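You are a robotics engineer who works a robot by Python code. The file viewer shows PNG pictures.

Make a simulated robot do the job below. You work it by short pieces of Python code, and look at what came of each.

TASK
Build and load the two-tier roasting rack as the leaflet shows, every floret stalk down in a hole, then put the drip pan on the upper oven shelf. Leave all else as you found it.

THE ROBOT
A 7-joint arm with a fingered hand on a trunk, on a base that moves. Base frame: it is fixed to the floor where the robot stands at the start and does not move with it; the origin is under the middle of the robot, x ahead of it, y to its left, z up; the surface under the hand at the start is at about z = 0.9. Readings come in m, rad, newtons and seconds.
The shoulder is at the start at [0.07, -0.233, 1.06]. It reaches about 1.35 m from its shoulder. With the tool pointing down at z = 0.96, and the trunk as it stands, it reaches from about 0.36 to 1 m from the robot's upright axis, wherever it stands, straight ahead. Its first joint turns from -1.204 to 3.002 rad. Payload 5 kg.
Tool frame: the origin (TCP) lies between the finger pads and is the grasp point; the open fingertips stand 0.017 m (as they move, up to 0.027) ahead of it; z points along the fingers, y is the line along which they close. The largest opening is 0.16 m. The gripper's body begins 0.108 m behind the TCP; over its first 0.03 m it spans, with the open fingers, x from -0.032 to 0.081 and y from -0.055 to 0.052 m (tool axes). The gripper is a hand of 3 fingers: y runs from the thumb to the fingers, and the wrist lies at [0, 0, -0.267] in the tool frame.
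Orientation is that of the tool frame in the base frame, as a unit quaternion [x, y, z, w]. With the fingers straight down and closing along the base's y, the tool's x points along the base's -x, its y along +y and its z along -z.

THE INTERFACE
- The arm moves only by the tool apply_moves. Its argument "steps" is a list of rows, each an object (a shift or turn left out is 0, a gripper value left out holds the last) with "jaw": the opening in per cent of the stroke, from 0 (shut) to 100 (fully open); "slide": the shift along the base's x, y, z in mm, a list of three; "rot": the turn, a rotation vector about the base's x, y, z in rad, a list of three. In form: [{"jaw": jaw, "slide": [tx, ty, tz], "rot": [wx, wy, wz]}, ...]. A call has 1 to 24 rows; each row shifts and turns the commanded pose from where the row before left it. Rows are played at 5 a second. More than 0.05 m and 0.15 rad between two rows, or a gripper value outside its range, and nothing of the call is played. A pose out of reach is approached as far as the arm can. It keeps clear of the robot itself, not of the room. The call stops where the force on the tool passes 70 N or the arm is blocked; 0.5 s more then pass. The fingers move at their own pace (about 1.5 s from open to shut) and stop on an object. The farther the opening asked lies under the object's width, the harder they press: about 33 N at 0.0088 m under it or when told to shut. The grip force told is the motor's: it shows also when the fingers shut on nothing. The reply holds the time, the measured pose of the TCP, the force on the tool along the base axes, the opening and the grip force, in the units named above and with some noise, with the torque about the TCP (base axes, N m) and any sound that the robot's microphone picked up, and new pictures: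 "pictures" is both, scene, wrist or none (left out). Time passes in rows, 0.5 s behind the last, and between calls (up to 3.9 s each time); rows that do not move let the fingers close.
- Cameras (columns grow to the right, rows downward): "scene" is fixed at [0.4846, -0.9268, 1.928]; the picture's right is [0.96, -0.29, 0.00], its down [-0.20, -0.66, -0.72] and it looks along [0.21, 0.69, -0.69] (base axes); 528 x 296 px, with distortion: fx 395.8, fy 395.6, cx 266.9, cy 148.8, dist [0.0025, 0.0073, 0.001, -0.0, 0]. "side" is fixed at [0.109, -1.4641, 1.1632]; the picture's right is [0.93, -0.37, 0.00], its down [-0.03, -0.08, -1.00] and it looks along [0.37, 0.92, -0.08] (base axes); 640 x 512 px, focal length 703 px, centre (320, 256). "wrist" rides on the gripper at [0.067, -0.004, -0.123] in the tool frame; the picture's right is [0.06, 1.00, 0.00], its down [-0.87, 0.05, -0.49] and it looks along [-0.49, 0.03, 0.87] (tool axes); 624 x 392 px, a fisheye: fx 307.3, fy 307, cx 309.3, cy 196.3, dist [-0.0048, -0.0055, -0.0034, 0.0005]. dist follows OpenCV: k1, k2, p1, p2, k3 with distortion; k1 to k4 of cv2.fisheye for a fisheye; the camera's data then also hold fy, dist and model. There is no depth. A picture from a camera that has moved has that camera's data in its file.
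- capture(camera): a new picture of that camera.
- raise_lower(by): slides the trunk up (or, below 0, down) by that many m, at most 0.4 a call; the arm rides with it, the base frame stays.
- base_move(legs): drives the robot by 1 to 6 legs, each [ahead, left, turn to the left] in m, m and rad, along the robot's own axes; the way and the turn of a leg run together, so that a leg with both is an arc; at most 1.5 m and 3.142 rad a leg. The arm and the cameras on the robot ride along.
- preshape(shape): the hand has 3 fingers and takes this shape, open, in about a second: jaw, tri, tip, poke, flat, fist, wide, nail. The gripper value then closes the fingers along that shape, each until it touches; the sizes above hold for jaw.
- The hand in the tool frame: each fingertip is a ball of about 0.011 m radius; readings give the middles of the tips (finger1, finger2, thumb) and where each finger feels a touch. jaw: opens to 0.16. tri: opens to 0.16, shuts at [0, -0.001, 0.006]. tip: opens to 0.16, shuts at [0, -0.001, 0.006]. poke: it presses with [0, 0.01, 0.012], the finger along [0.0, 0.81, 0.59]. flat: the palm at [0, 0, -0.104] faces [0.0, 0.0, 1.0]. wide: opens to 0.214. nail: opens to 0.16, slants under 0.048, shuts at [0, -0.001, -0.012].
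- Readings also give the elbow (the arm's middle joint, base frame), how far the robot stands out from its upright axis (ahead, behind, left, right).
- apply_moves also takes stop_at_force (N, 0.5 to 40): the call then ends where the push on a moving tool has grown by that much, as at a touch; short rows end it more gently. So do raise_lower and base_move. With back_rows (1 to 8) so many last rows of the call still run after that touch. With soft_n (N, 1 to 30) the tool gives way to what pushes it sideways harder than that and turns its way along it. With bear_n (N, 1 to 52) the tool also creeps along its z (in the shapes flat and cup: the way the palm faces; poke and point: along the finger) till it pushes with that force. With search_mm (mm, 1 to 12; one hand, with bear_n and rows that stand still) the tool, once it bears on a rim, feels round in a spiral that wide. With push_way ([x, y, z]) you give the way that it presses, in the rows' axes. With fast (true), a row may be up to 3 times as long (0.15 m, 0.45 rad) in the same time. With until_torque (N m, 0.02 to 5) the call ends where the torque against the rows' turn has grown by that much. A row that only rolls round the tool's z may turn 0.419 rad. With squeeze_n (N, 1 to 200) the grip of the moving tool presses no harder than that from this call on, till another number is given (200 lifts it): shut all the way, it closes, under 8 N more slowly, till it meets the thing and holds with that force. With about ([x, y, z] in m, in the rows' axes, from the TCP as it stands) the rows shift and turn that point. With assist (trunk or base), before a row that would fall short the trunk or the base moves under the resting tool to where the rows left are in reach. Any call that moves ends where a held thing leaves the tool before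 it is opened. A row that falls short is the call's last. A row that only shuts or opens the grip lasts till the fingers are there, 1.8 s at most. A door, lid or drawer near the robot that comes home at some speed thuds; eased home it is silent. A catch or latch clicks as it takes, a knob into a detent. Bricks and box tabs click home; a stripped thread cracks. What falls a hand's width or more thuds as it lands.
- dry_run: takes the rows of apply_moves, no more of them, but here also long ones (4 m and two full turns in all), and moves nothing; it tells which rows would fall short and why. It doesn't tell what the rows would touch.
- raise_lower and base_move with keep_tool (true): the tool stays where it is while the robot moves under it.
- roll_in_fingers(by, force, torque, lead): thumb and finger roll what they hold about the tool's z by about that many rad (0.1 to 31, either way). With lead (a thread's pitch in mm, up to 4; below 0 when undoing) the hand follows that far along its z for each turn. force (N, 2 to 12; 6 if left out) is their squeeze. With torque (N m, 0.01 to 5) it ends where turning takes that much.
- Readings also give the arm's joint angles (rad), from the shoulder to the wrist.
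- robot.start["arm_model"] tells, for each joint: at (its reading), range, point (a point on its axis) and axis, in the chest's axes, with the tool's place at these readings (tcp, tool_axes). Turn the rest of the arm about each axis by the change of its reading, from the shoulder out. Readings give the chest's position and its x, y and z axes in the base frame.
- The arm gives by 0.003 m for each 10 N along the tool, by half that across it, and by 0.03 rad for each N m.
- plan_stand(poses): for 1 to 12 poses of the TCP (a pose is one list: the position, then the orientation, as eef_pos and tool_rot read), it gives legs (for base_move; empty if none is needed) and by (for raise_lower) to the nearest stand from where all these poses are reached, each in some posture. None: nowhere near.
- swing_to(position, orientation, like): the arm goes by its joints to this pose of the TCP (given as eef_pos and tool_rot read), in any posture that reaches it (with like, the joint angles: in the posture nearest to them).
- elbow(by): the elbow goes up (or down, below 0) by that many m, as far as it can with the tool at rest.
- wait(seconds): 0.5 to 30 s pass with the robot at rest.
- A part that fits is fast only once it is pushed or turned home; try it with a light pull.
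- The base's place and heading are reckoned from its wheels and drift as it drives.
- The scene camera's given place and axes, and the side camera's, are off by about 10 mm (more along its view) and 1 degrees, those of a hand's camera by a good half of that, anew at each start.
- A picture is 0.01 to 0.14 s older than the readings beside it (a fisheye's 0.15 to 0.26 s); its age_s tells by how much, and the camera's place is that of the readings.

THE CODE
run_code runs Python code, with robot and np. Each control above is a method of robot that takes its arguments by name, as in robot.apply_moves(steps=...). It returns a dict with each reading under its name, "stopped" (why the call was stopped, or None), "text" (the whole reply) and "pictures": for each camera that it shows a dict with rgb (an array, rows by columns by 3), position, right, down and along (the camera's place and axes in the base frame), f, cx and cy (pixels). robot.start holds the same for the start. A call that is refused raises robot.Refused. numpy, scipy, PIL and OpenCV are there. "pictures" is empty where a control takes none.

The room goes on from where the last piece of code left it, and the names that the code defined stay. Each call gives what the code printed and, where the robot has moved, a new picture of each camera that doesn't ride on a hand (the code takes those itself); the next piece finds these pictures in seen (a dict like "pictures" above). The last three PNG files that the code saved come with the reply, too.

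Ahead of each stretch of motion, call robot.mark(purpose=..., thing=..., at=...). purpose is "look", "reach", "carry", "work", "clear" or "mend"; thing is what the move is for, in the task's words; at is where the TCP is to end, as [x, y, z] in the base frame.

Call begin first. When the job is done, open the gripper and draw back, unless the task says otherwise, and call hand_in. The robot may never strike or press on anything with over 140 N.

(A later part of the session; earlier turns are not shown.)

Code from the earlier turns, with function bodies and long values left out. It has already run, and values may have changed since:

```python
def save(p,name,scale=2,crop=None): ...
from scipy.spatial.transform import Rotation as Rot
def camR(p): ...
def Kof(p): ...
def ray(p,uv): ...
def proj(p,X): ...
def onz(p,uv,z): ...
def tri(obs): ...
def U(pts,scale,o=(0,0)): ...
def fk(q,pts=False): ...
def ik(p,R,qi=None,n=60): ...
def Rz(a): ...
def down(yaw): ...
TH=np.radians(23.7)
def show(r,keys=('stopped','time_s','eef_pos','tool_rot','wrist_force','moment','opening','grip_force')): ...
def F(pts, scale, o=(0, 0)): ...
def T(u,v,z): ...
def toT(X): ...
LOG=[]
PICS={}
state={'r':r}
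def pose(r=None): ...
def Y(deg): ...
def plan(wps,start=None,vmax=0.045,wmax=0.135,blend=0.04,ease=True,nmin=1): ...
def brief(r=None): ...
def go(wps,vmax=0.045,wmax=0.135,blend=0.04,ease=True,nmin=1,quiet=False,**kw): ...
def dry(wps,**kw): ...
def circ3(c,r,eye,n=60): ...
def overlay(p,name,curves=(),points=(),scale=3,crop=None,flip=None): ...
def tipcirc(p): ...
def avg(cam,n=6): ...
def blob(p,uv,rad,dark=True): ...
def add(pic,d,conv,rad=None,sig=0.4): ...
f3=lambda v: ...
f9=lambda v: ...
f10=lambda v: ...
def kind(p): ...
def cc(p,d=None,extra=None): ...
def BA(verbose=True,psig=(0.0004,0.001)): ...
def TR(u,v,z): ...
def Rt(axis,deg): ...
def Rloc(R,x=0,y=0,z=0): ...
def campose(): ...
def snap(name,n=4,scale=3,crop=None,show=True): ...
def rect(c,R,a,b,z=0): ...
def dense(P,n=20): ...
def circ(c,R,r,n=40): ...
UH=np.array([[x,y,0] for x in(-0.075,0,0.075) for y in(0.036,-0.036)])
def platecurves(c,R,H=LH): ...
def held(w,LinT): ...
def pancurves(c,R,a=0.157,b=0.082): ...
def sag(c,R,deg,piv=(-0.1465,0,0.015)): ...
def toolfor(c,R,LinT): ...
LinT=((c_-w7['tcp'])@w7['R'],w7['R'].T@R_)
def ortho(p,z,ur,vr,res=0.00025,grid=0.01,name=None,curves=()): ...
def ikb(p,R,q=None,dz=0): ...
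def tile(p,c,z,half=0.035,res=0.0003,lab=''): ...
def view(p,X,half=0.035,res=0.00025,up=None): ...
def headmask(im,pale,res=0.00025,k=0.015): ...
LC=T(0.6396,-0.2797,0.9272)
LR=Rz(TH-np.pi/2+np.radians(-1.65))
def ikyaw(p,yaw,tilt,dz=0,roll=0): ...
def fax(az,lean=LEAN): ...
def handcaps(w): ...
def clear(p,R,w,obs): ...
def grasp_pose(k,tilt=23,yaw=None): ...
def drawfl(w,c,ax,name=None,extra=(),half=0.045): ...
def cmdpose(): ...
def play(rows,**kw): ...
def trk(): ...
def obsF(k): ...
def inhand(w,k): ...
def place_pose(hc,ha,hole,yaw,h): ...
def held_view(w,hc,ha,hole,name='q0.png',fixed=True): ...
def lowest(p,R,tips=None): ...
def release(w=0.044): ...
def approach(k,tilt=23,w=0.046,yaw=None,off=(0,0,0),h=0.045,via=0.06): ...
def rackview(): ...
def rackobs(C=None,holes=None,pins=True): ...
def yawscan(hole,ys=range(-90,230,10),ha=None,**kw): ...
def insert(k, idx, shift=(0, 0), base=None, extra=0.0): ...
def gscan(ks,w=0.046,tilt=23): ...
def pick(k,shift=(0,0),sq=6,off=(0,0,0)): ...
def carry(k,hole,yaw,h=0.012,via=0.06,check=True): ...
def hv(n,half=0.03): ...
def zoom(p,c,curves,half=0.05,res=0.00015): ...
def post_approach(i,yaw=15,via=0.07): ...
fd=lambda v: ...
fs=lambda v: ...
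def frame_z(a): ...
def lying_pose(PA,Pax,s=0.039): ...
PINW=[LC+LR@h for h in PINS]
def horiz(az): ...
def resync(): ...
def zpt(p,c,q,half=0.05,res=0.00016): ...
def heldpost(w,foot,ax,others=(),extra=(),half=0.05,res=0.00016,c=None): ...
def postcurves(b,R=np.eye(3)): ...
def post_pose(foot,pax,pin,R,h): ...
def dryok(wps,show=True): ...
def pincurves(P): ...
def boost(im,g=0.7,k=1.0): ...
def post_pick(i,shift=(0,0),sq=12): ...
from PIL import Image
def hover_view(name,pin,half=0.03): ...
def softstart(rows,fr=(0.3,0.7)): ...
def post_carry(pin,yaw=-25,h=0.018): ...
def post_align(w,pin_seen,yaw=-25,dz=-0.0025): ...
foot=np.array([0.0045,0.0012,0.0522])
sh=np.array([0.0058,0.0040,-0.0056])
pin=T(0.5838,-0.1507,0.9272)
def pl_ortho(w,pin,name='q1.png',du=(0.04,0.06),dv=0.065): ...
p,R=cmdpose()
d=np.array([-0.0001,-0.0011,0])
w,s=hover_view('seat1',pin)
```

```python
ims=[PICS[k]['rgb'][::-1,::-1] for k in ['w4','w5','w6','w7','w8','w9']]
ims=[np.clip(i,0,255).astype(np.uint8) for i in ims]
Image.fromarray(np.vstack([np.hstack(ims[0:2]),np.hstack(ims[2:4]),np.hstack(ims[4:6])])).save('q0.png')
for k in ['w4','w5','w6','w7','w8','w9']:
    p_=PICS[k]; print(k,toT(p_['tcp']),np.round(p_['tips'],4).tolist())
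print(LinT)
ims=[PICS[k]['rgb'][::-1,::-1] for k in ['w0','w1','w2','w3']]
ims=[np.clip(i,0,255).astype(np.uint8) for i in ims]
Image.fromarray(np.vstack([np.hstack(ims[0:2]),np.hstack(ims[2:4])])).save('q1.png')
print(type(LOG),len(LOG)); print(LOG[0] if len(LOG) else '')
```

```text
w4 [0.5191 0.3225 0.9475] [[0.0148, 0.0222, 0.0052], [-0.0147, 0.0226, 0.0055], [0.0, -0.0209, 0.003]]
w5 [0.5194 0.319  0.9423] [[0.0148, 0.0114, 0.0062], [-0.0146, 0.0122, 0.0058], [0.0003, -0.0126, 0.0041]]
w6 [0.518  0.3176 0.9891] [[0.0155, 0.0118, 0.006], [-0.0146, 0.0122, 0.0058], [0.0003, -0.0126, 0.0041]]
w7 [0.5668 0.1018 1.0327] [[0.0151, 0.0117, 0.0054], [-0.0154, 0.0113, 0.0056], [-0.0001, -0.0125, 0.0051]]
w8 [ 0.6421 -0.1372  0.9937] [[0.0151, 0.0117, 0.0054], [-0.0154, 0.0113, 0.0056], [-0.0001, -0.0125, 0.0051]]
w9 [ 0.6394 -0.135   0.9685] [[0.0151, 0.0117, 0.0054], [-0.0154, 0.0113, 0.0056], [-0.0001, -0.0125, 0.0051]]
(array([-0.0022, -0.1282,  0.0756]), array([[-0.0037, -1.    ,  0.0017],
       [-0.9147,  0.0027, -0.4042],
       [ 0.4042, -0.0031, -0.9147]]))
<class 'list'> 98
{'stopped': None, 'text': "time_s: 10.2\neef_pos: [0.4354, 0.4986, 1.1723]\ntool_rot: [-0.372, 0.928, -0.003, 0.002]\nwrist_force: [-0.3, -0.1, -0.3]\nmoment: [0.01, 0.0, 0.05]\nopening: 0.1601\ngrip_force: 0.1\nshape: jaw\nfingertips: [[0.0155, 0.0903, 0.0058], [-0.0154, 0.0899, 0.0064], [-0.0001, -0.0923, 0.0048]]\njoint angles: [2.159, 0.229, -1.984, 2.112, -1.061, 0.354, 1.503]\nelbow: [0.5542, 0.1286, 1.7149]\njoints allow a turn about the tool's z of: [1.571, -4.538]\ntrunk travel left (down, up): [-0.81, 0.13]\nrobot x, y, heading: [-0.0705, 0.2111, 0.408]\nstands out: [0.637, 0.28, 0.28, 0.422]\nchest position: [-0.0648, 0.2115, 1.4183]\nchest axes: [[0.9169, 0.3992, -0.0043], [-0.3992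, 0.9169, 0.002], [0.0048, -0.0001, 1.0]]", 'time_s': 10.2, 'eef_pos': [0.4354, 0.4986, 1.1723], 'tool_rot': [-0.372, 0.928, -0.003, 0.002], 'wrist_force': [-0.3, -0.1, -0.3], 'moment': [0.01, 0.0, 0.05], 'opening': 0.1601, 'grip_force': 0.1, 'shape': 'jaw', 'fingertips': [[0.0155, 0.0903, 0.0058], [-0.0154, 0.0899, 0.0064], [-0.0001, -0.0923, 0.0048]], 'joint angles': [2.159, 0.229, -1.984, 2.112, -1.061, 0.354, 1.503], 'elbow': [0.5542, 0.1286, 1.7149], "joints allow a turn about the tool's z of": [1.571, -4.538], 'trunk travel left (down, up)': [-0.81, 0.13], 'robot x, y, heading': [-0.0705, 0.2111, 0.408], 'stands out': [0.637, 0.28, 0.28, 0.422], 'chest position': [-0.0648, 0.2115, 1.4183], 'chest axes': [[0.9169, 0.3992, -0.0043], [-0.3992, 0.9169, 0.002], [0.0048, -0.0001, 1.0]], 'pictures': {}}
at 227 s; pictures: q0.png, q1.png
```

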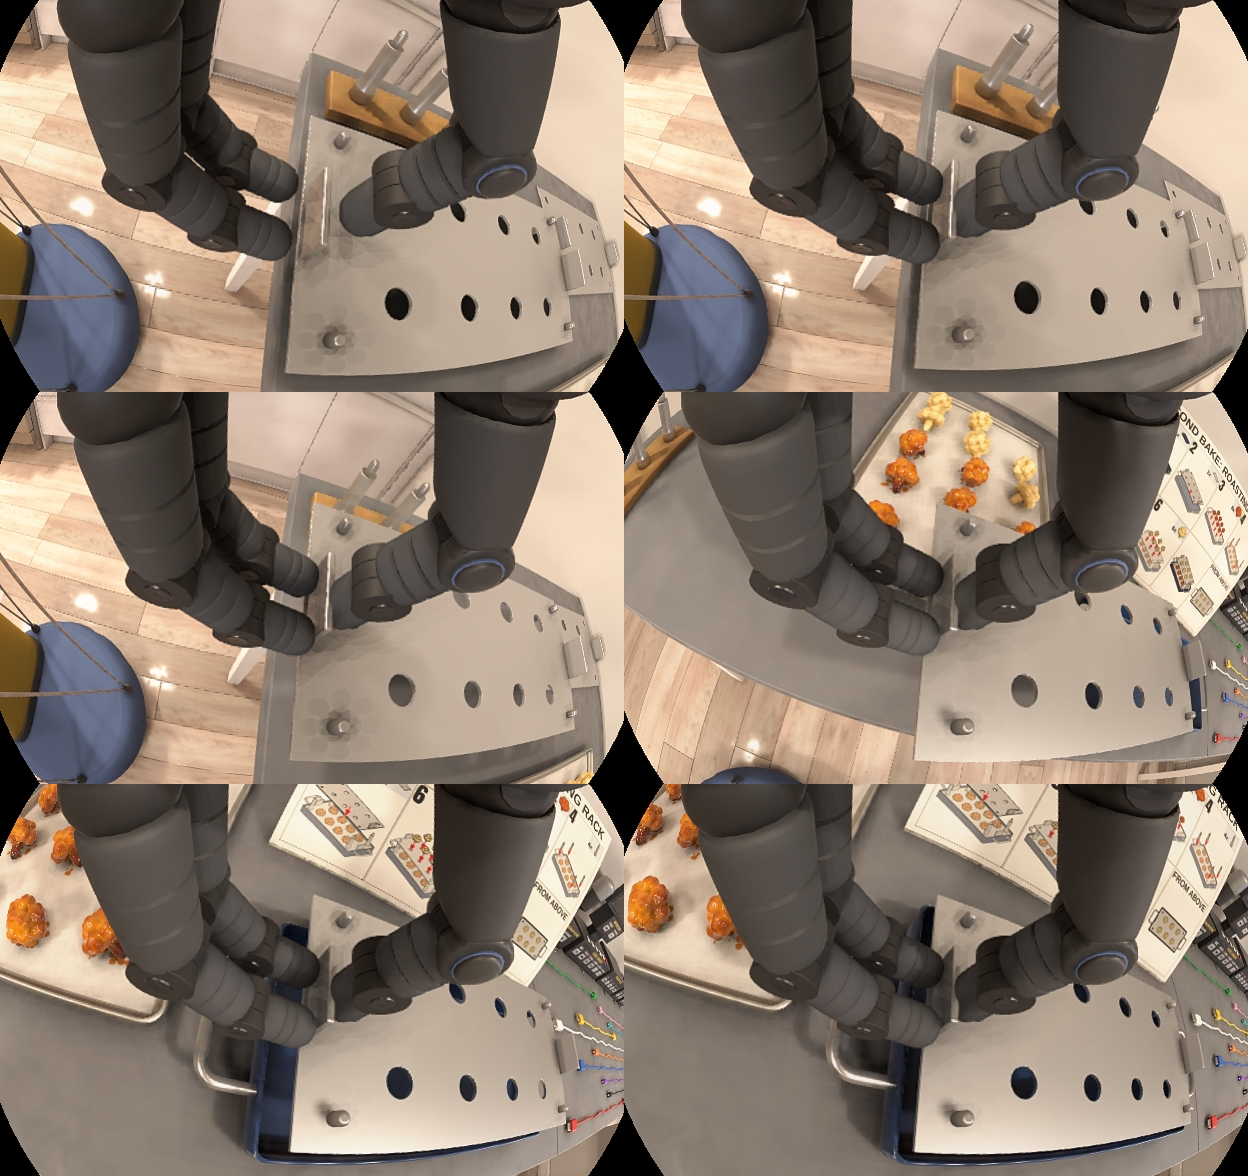

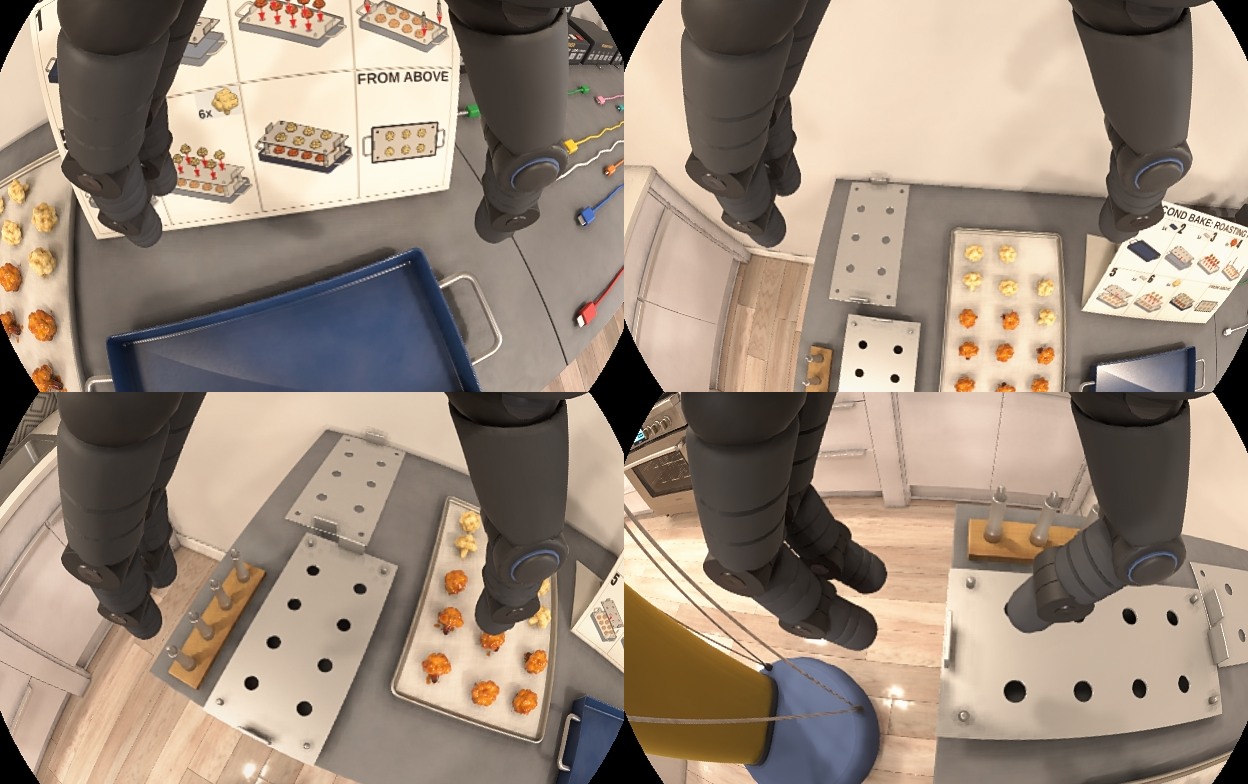

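```python
resync()
UC=T(0.9955,0.372,0.9048); UR=Rt('z',np.degrees(TH) if TH<7 else TH) if False else None
def Rzd(d): return Rot.from_euler('z',d,degrees=True).as_matrix()
THd=np.degrees(np.arctan2(*(T(1,0,0)[1::-1])))
print(THd, np.degrees(np.arctan2(LR[1,0],LR[0,0]))-THd)
UR=Rzd(THd)
Rg2=Rloc(Y(89.5),x=25)
print(np.round(UR.T@Rg2,3))
tab=UC+UR@[-0.1465,0,0]
pg=tab+[0,0,0.0155]-Rg2@np.array([0,0,0.0053])
print(toT(pg))
p,R=cmdpose()
ph=pg+[0,0,0.085]
wps=[(p+[0,0,0.075],R,0.032),(T(0.70,0.10,1.06),Y(35),0.032),(ph,Rg2,0.032)]
print(dryok(wps))
print(dryok(wps+[(pg,Rg2,0.02)]))
for tt in [(0.845,0.372,0.92,89.5),(0.70,0.30,1.06,50),(0.60,0.12,1.06,5),(0.643,-0.135,1.01,-2)]:
    print(tt, ikb(T(*tt[:3]),Rloc(Y(tt[3]),x=26)))
```

```text
23.699999999999996 -91.65
[[-0.009 -0.906  0.423]
 [-1.     0.008 -0.004]
 [ 0.    -0.423 -0.906]]
[0.8468 0.372  0.9251]
True
True
(0.845, 0.372, 0.92, 89.5) (array([ 1.6267,  0.0437, -2.0199,  1.5596, -1.1047, -0.3913, -0.0522]), np.float64(2.1188286420681893e-16), np.float64(0.36134864469408745))
(0.7, 0.3, 1.06, 50) (array([ 2.0627, -0.1161, -2.1871,  1.9089, -1.1954,  0.0415,  1.0345]), np.float64(2.748769683373123e-16), np.float64(0.2706672902374878))
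(0.6, 0.12, 1.06, 5) (array([ 2.115 ,  0.0653, -2.2921,  2.1326, -1.1919,  0.2527,  1.7429]), np.float64(2.8245373926011834e-16), np.float64(0.2735719277469997))
(0.643, -0.135, 1.01, -2) (array([ 2.0344,  0.531 , -2.4485,  2.1029, -1.2963, -0.0035,  1.4324]), np.float64(4.0339199195981844e-16), np.float64(0.11710532979205901))
at 227 s; pictures: scene, side
```

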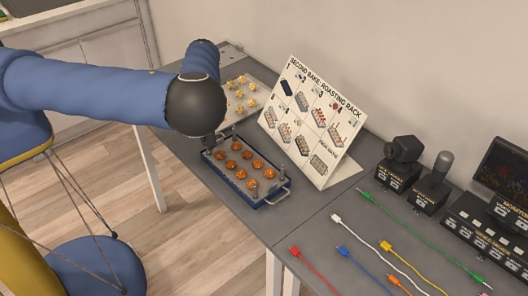

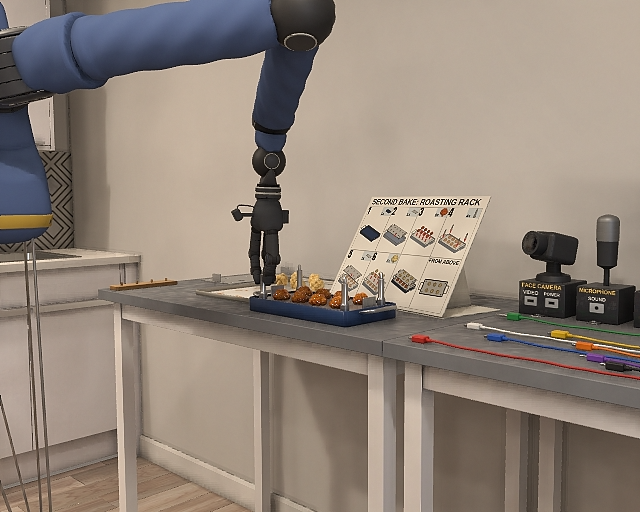

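```python
robot.mark(purpose='clear',thing='post',at=list(cmdpose()[0]+[0,0,0.05]))
r=play([{'jaw':20,'slide':[0,0,0.3]},{'jaw':20,'slide':[0,0,0.5]}])
state['jaw']=0.032
Rg2=Rloc(Y(90),x=25)
pg=tab+[0,0,0.0155]-Rg2@np.array([0,0,0.0053])
ph=pg+[0,0,0.08]
p,R=cmdpose()
robot.mark(purpose='reach',thing='upper plate',at=list(pg))
wps=[(p+[0,0,0.075],R,0.032),(T(0.70,0.10,1.06),Y(35),0.06),(ph,Rg2,0.10)]
r=go(wps)
r=robot.preshape(shape='jaw'); state['r']=r; state['jaw']=0.16; brief(r)
w=snap('u0',n=6,scale=2)
im=ortho(w,0.9048,(0.82,1.16),(0.27,0.47),res=0.0003,grid=0.02,curves=platecurves(UC,UR,UH))
Image.fromarray(np.array(im)).save('q1.png')
```

```text
t 233.3 uvz [0.8435 0.3708 1.0063] F [0.3, 0.4, 0.0] M [0.04, -0.03, -0.01] open 0.0976 grip 0.2 q [1.845, 0.019, -2.112, 1.656, -1.044, -0.213, 0.056] 
    ["joints allow a turn about the tool's z of: [3.142, -3.316]"]
    err mm [-3.3 -1.2  1.2] deg [ 0.02 -0.2  -0.21] rows 19
t 234.2 uvz [0.8438 0.3706 1.0062] F [-0.1, -0.2, -0.1] M [0.03, 0.0, -0.03] open 0.1589 grip 0.1 q [1.845, 0.021, -2.112, 1.658, -1.042, -0.215, 0.056]
at 234 s; pictures: scene, side, u0.png, q1.png
```

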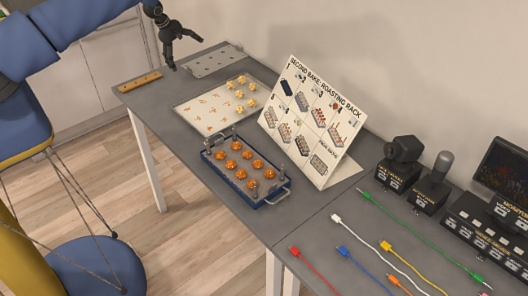

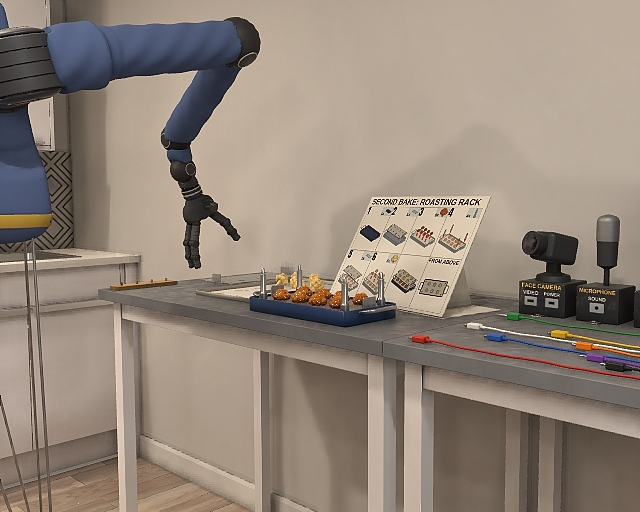

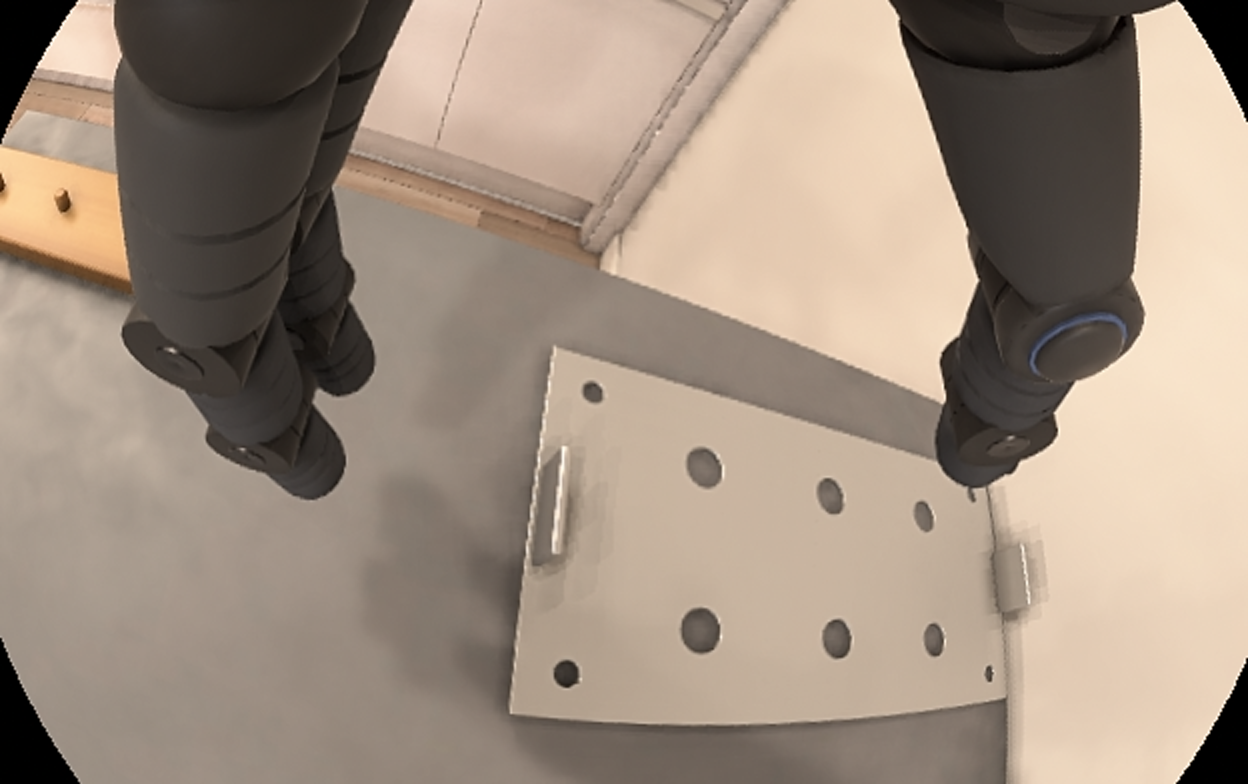

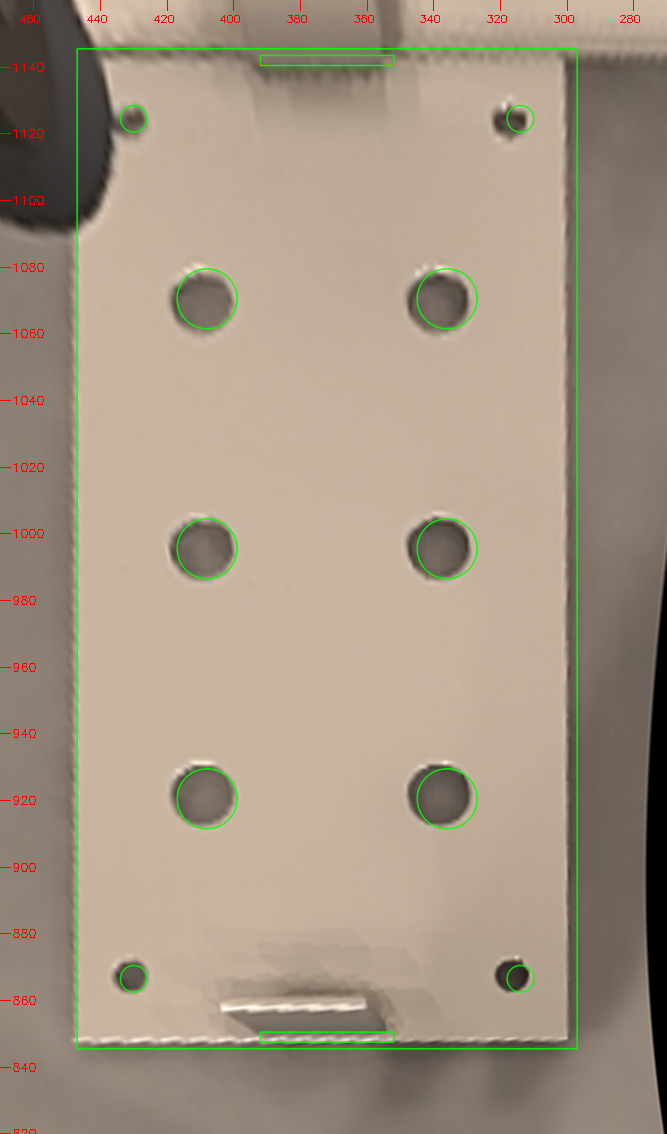

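```python
import cv2
from scipy.optimize import least_squares
from scipy import ndimage as ndi
PINS=np.array([[-0.13,0.058,0],[-0.13,-0.058,0],[0.13,0.058,0],[0.13,-0.058,0]])
UALL=np.vstack([UH,PINS]); URAD=np.r_[[0.009]*6,[0.0047]*4]
def patch(p,c,R,xy,half,res):
    g=np.arange(-half,half+1e-9,res); gx,gy=np.meshgrid(g,g)
    X=c+(np.c_[gx.ravel()+xy[0],gy.ravel()+xy[1],0*gx.ravel()])@R.T
    uv=np.asarray(proj(p,X)).reshape(len(g),len(g),2).astype(np.float32)
    return cv2.remap(p['rgb'].astype(np.float32),uv[...,0],uv[...,1],cv2.INTER_CUBIC),g
def findhole(p,c,R,xy,rad,search=0.004):
    res=0.0002; half=rad+search+0.004
    im,g=patch(p,c,R,xy,half,res)
    gx,gy=np.meshgrid(g,g); rr=np.hypot(gx,gy)
    ring=rr>rad+search*0.8
    col=np.median(im[ring],axis=0)
    d=np.linalg.norm(im-col,axis=2); d=np.minimum(d,30)
    k=np.arange(-int((rad+0.003)/res),int((rad+0.003)/res)+1)*res; kx,ky=np.meshgrid(k,k); kr=np.hypot(kx,ky)
    ker=((kr<rad)&(kr>rad-0.003)).astype(np.float32); ker/=ker.sum()
    k2=((kr>=rad)&(kr<rad+0.003)).astype(np.float32); ker-=k2/k2.sum()
    sc=cv2.filter2D(d,-1,ker); sc[rr>search]=-99
    i,j=np.unravel_index(sc.argmax(),sc.shape)
    return np.array([g[j],g[i]]),sc[i,j],im,g
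def pnp(p,c,R,P,uv,wt=None,prior=None):
    wt=np.ones(len(P)) if wt is None else np.asarray(wt)
    def f(x):
        Rn=R@Rot.from_rotvec(x[3:]).as_matrix()
        e=((np.asarray(proj(p,c+x[:3]+P@Rn.T))-uv)*wt[:,None]).ravel()
        return e if prior is None else np.r_[e,x*prior]
    s_=least_squares(f,np.zeros(6),x_scale=[1e-3]*3+[1e-2]*3,loss='soft_l1',f_scale=0.4)
    x=s_.x
    return c+x[:3],R@Rot.from_rotvec(x[3:]).as_matrix(),s_.fun[:2*len(P)].reshape(-1,2)
def fitplate(p,c,R,use=range(10),it=3,search=0.004,name='q1.png',prior=None,verbose=True):
    use=list(use)
    for n in range(it):
        uv=[];scs=[];ims=[]
        for i in use:
            d,sc,im,g=findhole(p,c,R,UALL[i],URAD[i],search if n==0 else 0.003)
            uv.append(np.asarray(proj(p,(c+R@(UALL[i]+np.r_[d,0]))[None]))[0]); scs.append(sc)
            im=np.clip(im,0,255).astype(np.uint8).copy(); m=len(g)//2
            cv2.circle(im,(int(m+d[0]/0.0002),int(m+d[1]/0.0002)),int(URAD[i]/0.0002),(0,255,0),1)
            cv2.putText(im,str(i),(2,12),0,0.45,(255,0,0),1)
            ims.append(cv2.resize(im,(170,170)))
        c,R,e=pnp(p,c,R,UALL[use],np.array(uv),prior=prior)
    if verbose: print('res',np.round(e,2).tolist(),'sc',np.round(scs).tolist())
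    if name:
        while len(ims)<10: ims.append(ims[0]*0)
        Image.fromarray(np.vstack([np.hstack(ims[:5]),np.hstack(ims[5:])])).save(name)
    return c,R
def pinfo(c,R):
    Rt_=Rzd(THd).T@R
    yaw=np.degrees(np.arctan2(Rt_[1,0],Rt_[0,0]))
    print('centre',toT(c),'yaw %.2f'%yaw,'pitch(far end up) %.2f'%np.degrees(np.arcsin(R[2,0])),'roll(+y up) %.2f'%np.degrees(np.arcsin(R[2,1])))
print(UH)
c1,R1=fitplate(w,UC+T(0.001,0.002,0),UR)
pinfo(c1,R1); print(toT(c1+R1@[-0.1465,0,0]), toT(w['tcp']), toT(cmdpose()[0]))
```

```text
[[-0.075  0.036  0.   ]
 [-0.075 -0.036  0.   ]
 [ 0.     0.036  0.   ]
 [ 0.    -0.036  0.   ]
 [ 0.075  0.036  0.   ]
 [ 0.075 -0.036  0.   ]]
res [[-0.41, 0.19], [0.11, 0.86], [-0.42, -0.23], [-0.5, -0.12], [-0.05, 0.02], [-0.13, -0.27], [0.16, -0.84], [0.29, 0.04], [0.82, 0.84], [0.29, -0.04]] sc [16.0, 16.0, 15.0, 15.0, 15.0, 14.0, 18.0, 19.0, 14.0, 15.0]
centre [0.9976 0.3746 0.902 ] yaw 0.22 pitch(far end up) -0.41 roll(+y up) 0.04
[0.8511 0.374  0.903 ] [0.8447 0.3704 1.0046] [0.8468 0.372  1.0051]
at 234 s; pictures: q1.png
```

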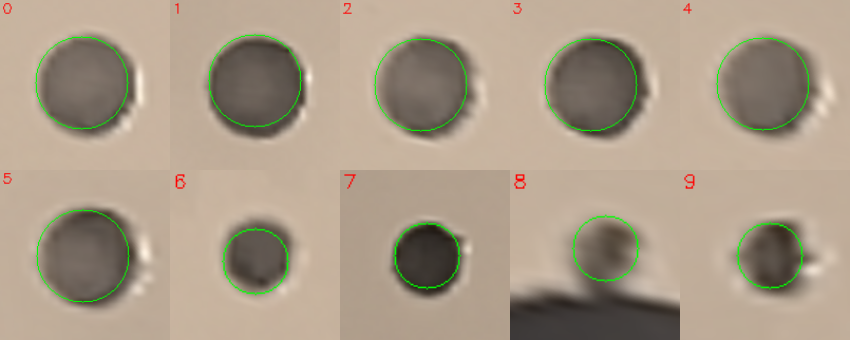

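```python
URAD=np.r_[[0.009]*6,[0.0046]*4]
def findhole(p,c,R,xy,rad,search=0.004):
    res=0.0002; half=rad+search+0.004
    im,g=patch(p,c,R,xy,half,res)
    gx,gy=np.meshgrid(g,g); rr=np.hypot(gx,gy)
    ring=rr>rad+search*0.8
    col=np.median(im[ring],axis=0)
    d=np.linalg.norm(im-col,axis=2)
    top=max(20,np.percentile(d[rr<rad],50))
    d=np.minimum(d,top)/top
    k=np.arange(-int((rad+0.003)/res),int((rad+0.003)/res)+1)*res; kx,ky=np.meshgrid(k,k); kr=np.hypot(kx,ky)
    ker=((kr<rad)&(kr>rad-0.003)).astype(np.float32); ker/=ker.sum()
    k2=((kr>=rad)&(kr<rad+0.003)).astype(np.float32); ker-=k2/k2.sum()
    sc=cv2.filter2D(d.astype(np.float32),-1,ker); sc[rr>search]=-99
    wv=np.maximum(sc-0.8*sc.max(),0)
    return np.array([(wv*gx).sum(),(wv*gy).sum()])/wv.sum(),sc.max()*100,im,g
c1,R1=fitplate(w,c1,R1,use=[0,1,2,3,4,5,6,7,9])
pinfo(c1,R1); print(toT(c1+R1@[-0.1465,0,0]))
for i in range(10):
    d=findhole(w,c1,R1,UALL[i],URAD[i],0.003)[0]; print(i,np.round((UALL[i][:2]+d)*1000,1))
top=c1+R1@[0,0,0.0015]
im=zoom(w,top+R1@[-0.1465,0,0.01],platecurves(top,R1,UH),0.04,0.0001)
Image.fromarray(boost(im)).save('q0.png')
```

```text
res [[0.09, 0.05], [0.01, 0.02], [-0.04, -0.01], [0.09, 0.03], [-0.02, 0.02], [0.01, -0.02], [-0.02, 0.0], [-0.08, -0.05], [-0.04, -0.06]] sc [78.0, 80.0, 73.0, 76.0, 73.0, 74.0, 82.0, 84.0, 71.0]
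centre [0.9983 0.375  0.9018] yaw 0.16 pitch(far end up) -0.08 roll(+y up) 0.04
[0.8518 0.3746 0.902 ]
0 [-74.9  36. ]
1 [-75. -36.]
2 [-0.1 36. ]
3 [  0.1 -36. ]
4 [75. 36.]
5 [ 75. -36.]
6 [-130.   58.]
7 [-130.1  -58. ]
8 [130.   56.9]
9 [129.9 -57.9]
at 234 s; pictures: q1.png, q0.png
```

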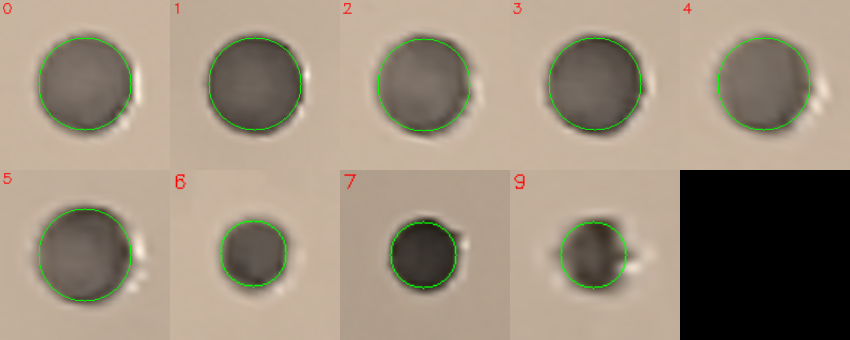

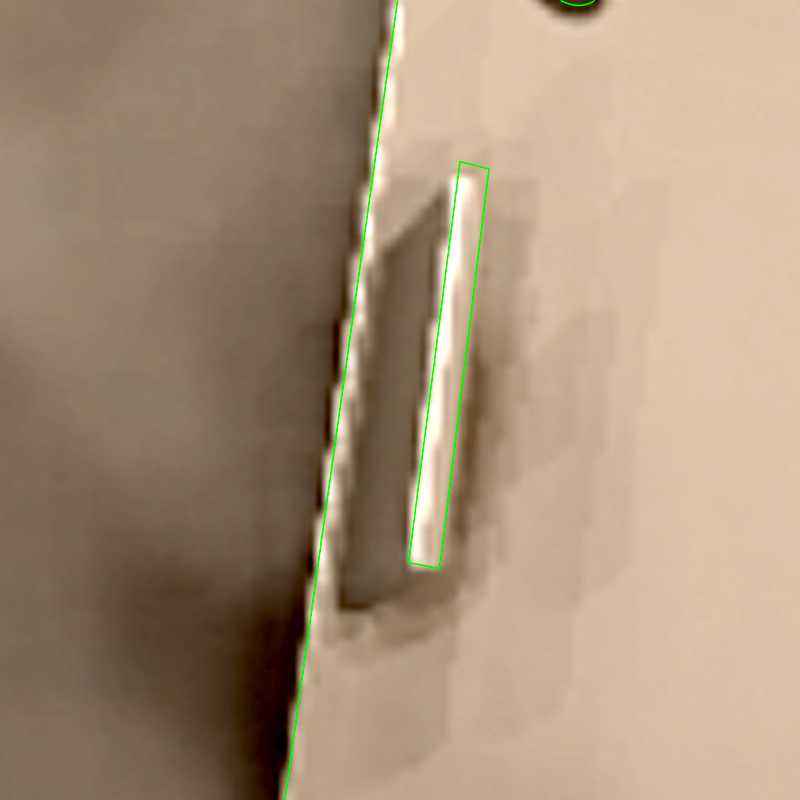

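```python
UC,UR=c1.copy(),Rzd(THd+0.16)
tab=c1+R1@[-0.1465,0,0]
Rg2=Rloc(Y(90.2),x=23)
off=w['tcp']-cmdpose()[0]
mid=np.r_[tab[:2],0.9212]
pg=mid-Rg2@np.array([0,0,0.005])
p,R=cmdpose()
ph=pg+[0,0,0.026]-off*0.7
rows=plan([(ph,Rg2,0.016)],vmax=0.012,nmin=7)[0]
n=len(rows)
for i,x in enumerate(rows): x['jaw']=float(max(10,100-90*(i+1)/4))
print(n,[np.round(x['slide'],1).tolist() for x in rows])
r=play(rows); state['jaw']=0.016; brief(r)
w=snap('u1',n=5,scale=2)
c2,R2=fitplate(w,UC,UR,use=[1,3,5,6,7,9,4,2],name='q1.png')
pinfo(c2,R2); print(toT(c2+R2@[-0.1465,0,0]), toT(w['tcp']), toT(cmdpose()[0]))
```

```text
7 [[0.3, 0.5, -5.1], [0.5, 0.9, -9.3], [0.5, 0.9, -9.3], [0.5, 0.9, -9.3], [0.5, 0.9, -9.3], [0.4, 0.7, -7.4], [0.2, 0.3, -3.3]]
t 236.1 uvz [0.85  0.375 0.953] F [0.9, -0.1, 0.1] M [-0.01, 0.01, -0.02] open 0.0452 grip 0.0 q [1.78, 0.0, -2.143, 1.592, -0.998, -0.209, 0.016] 
    ["joints allow a turn about the tool's z of: [3.142, -3.142]"]
res [[0.04, -0.0], [0.01, -0.05], [-0.01, -0.07], [-0.11, -0.04], [-0.02, -0.04], [-0.07, -0.06], [0.02, -0.0], [0.16, 0.33]] sc [80.0, 75.0, 74.0, 80.0, 85.0, 72.0, 72.0, 59.0]
centre [0.9978 0.3755 0.9028] yaw 0.22 pitch(far end up) -0.12 roll(+y up) -0.03
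[0.8513 0.3749 0.9031] [0.8493 0.3753 0.9531] [0.8513 0.3757 0.9522]
at 237 s; pictures: scene, side, u1.png, q1.png
```

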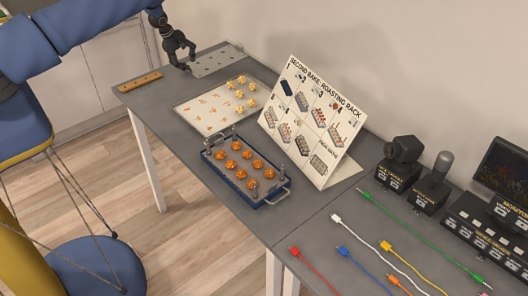

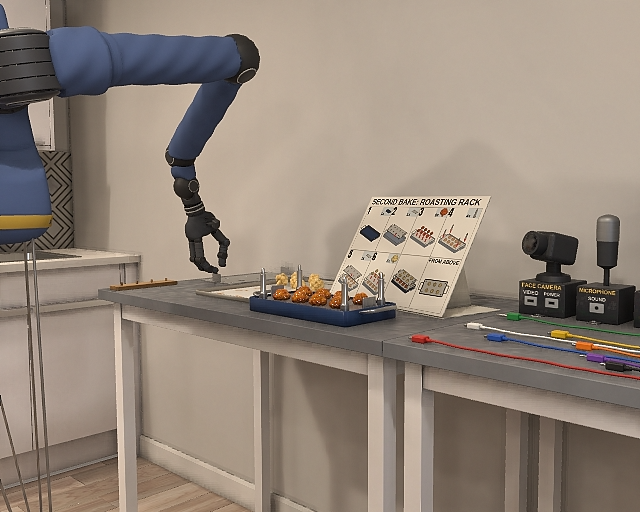

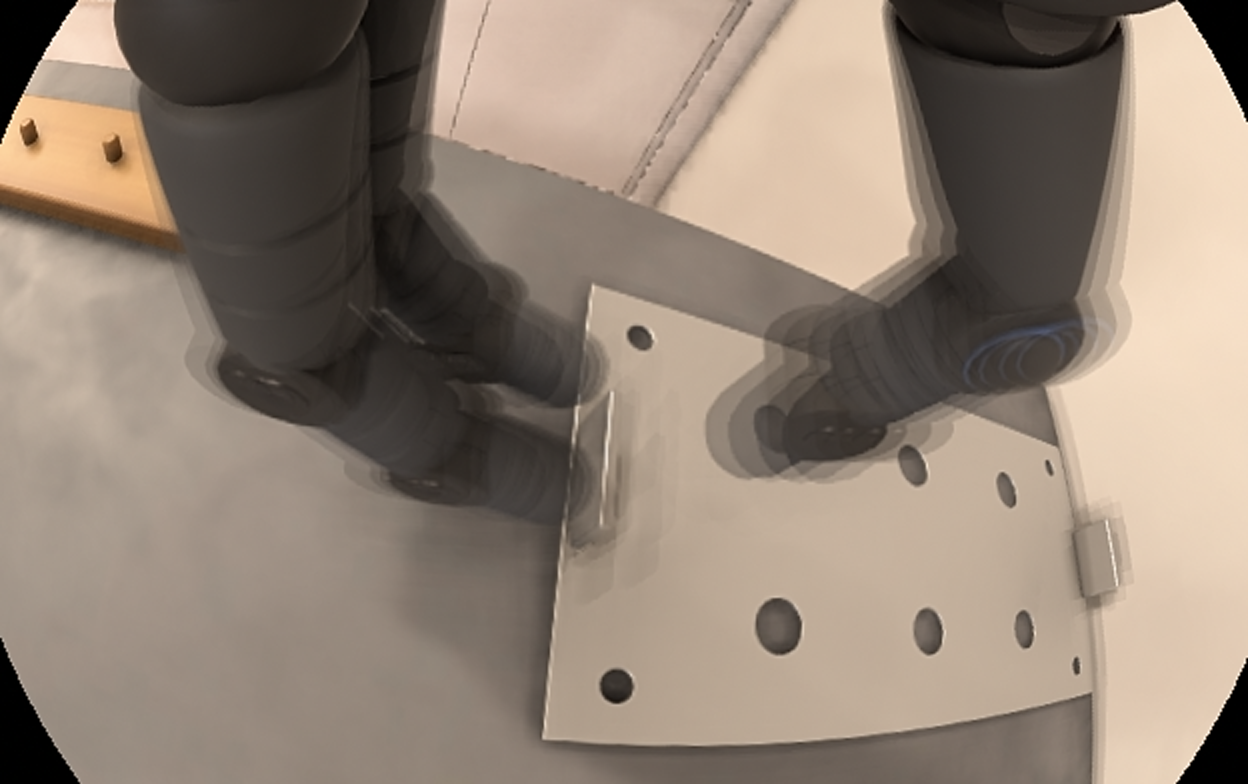

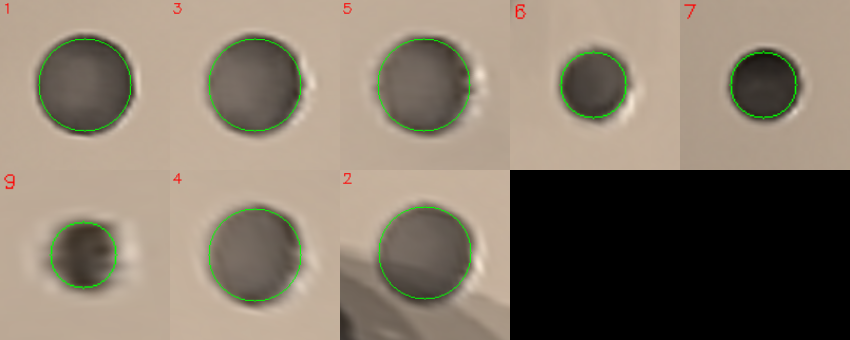

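```python
w=snap('u1b',n=6,show=False)
c2,R2=fitplate(w,c2,R2,use=[1,3,5,6,7,9,4,2],name=None)
pinfo(c2,R2); print(toT(c2+R2@[-0.1465,0,0]), toT(w['tcp']), toT(cmdpose()[0]))
def tabc(c,R,h=0.024,x=-0.147,t=0.001):
    return [dense(rect(c+R@[x,0,0],R,t,0.02,h)),dense(rect(c+R@[x,0,0],R,t,0.02,0.0015))]
s=cc(avg('side',8))
im=np.hstack([zoom(w,c2+R2@[-0.1465,0,0.02],tabc(c2,R2),0.04,0.00012),zoom(s,c2+R2@[-0.1465,0,0.02],tabc(c2,R2),0.06,0.00018)])
Image.fromarray(boost(im)).save('q0.png')
```

```text
res [[0.05, 0.06], [0.01, -0.04], [-0.02, -0.02], [-0.1, 0.01], [0.01, -0.06], [-0.06, -0.01], [0.06, 0.04], [0.06, 0.03]] sc [79.0, 75.0, 73.0, 81.0, 84.0, 72.0, 71.0, 74.0]
centre [0.9978 0.3755 0.9028] yaw 0.24 pitch(far end up) -0.16 roll(+y up) -0.08
[0.8513 0.3749 0.9032] [0.8493 0.3753 0.9532] [0.8513 0.3757 0.9522]
at 237 s; pictures: q0.png
```

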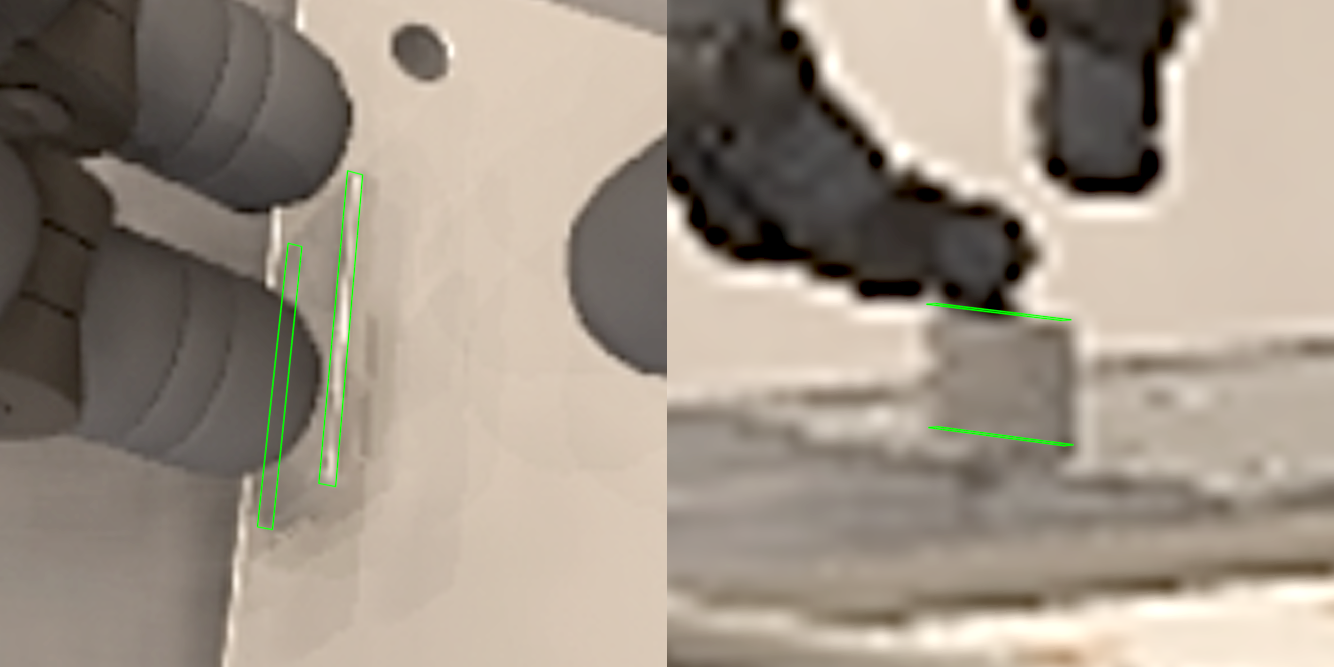

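```python
tab=c2+R2@[-0.147,0,0]
mid=np.r_[tab[:2],0.9214]
pg=mid-Rg2@np.array([0,0,0.005])
p,R=cmdpose()
d=pg-w['tcp']; print(toT(d))
r=go([(p+d*[1,1,0.55],Rg2,0.016),(p+d,Rg2,0.016)],vmax=0.005,blend=0.002,stop_at_force=3.0)
w=snap('u2',n=5,show=False)
c3,R3=fitplate(w,c2,R2,use=[1,3,5,7,9,4,6],name='q1.png')
pinfo(c3,R3)
tips=np.array(w['tips']); print('tips in plate',np.round(((w['tcp']+tips@w['R'].T)-c3)@R3*1000,1))
s=cc(avg('side',8))
im=np.hstack([zoom(w,c3+R3@[-0.1465,0,0.02],tabc(c3,R3),0.04,0.00012),zoom(s,c3+R3@[-0.1465,0,0.02],tabc(c3,R3),0.06,0.00018)])
Image.fromarray(boost(im)).save('q0.png')
```

```text
[-0.0005 -0.0004 -0.0272]
t 238.6 uvz [0.8485 0.3741 0.9242] F [0.7, -0.5, 0.4] M [-0.01, -0.03, 0.02] open 0.016 grip 0.1 q [1.744, -0.005, -2.159, 1.569, -0.981, -0.236, 0.003] 
    ["joints allow a turn about the tool's z of: [3.316, -3.142]"]
    err mm [-2.3 -1.2 -0.8] deg [ 0.27 -0.03 -0.19] rows 7
res [[0.09, 0.1], [-0.04, -0.0], [0.02, -0.05], [-0.02, -0.07], [-0.05, -0.02], [0.05, 0.04], [-0.05, -0.0]] sc [81.0, 74.0, 70.0, 84.0, 70.0, 71.0, 81.0]
centre [0.9984 0.3751 0.9006] yaw 0.28 pitch(far end up) -0.17 roll(+y up) -0.01
tips in plate [[-162.5  -13.9    9.3]
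 [-165.    15.4    9.9]
 [-128.5   -0.7   26.7]]
at 239 s; pictures: scene, side, q1.png, q0.png
```

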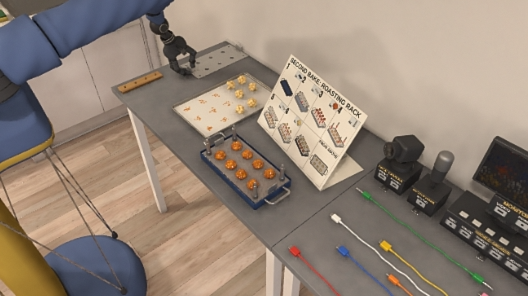

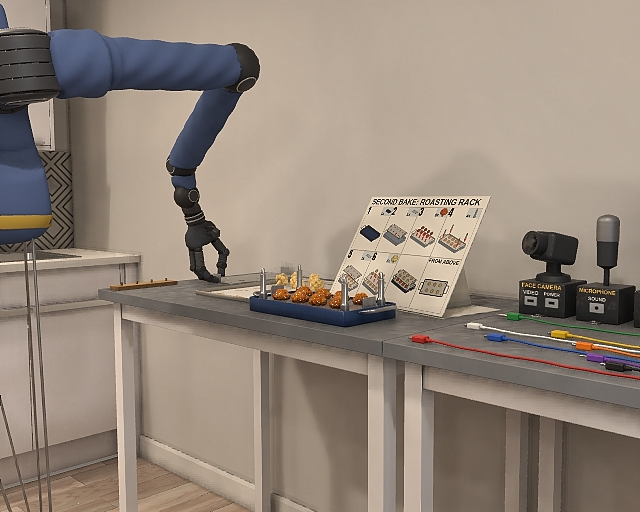

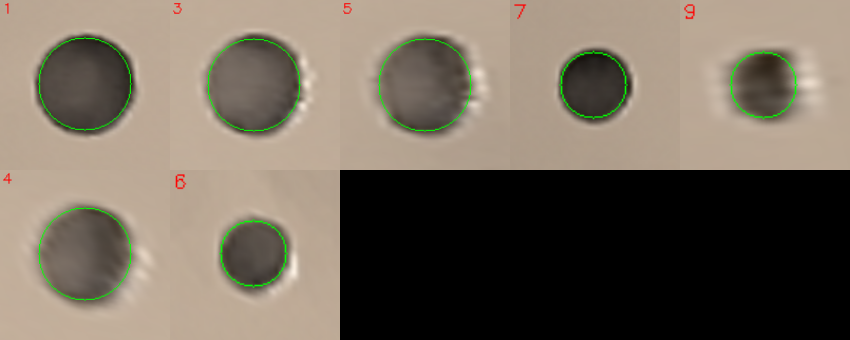

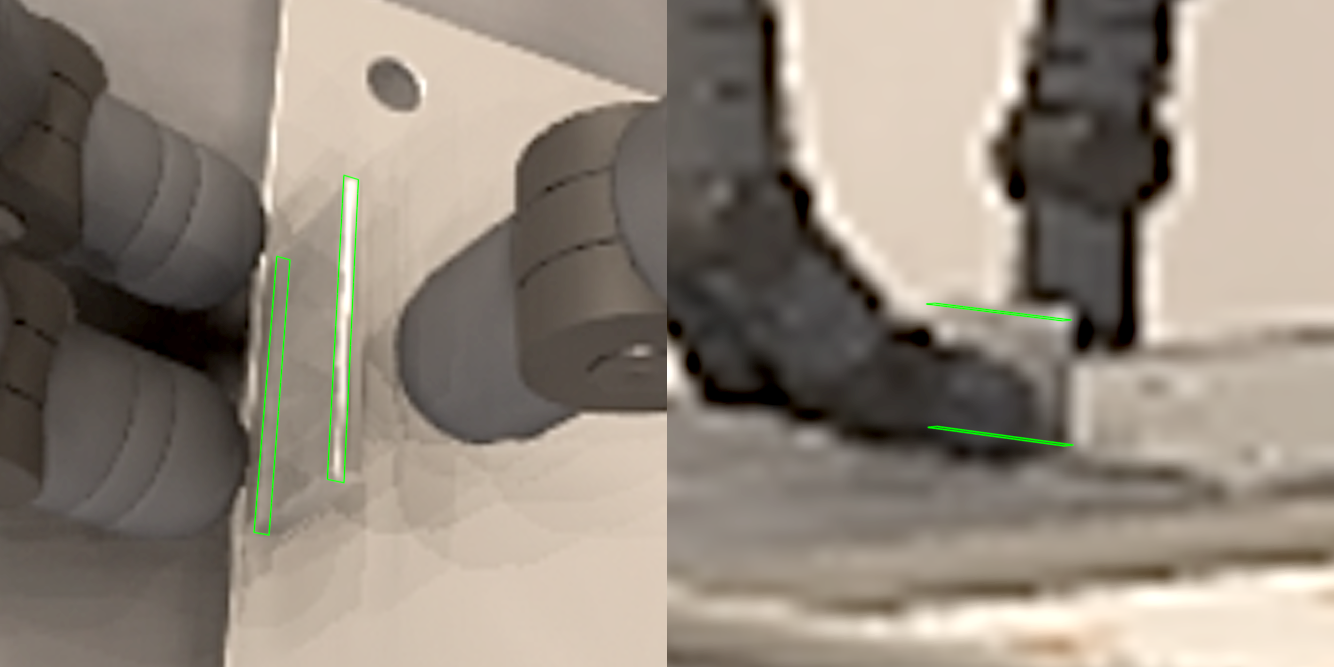

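```python
r=play([{'jaw':5,'slide':[0,0,-0.3]},{'jaw':0,'slide':[0,0,-1.0]},{'jaw':0,'slide':[0,0,-1.0]},{'jaw':0},{'jaw':0}],squeeze_n=200); state['jaw']=0.0; brief(r)
w=snap('u3',n=4,show=False)
c3,R3=fitplate(w,c3,R3,use=[1,3,5,7,9,4,6],name=None)
pinfo(c3,R3)
tips=np.array(w['tips']); print('tips in plate',np.round(((w['tcp']+tips@w['R'].T)-c3)@R3*1000,1))
UinT=(w['R'].T@(c3-w['tcp']),w['R'].T@R3)
im=zoom(w,c3+R3@[-0.1465,0,0.02],tabc(c3,R3),0.04,0.00012)
Image.fromarray(boost(im)).save('q0.png')
```

```text
t 240.2 uvz [0.8499 0.3746 0.9241] F [2.7, -0.9, 3.2] M [-0.09, 0.2, -0.04] open 0.0104 grip 32.6 q [1.742, -0.007, -2.159, 1.566, -0.981, -0.229, 0.0] 
    ['mean force: [1.58, -0.59, 2.75]', 'touch: [[0.0152, 0.0043, 0.0069], [-0.015, 0.0037, 0.0072], [0.0002, -0.0039, -0.001]]', "joints allow a turn about the tool's z of: [3.316, -3.142]"]
res [[0.1, 0.11], [-0.04, -0.1], [-0.02, -0.01], [-0.04, -0.04], [-0.01, 0.01], [0.02, 0.03], [-0.02, 0.01]] sc [80.0, 75.0, 71.0, 84.0, 70.0, 70.0, 81.0]
centre [0.9961 0.3762 0.9006] yaw 0.29 pitch(far end up) -0.13 roll(+y up) -0.06
tips in plate [[-156.2  -15.5   13.5]
 [-156.2   14.5   13.6]
 [-135.5   -0.5   23.8]]
at 240 s; pictures: scene, side, q0.png
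```

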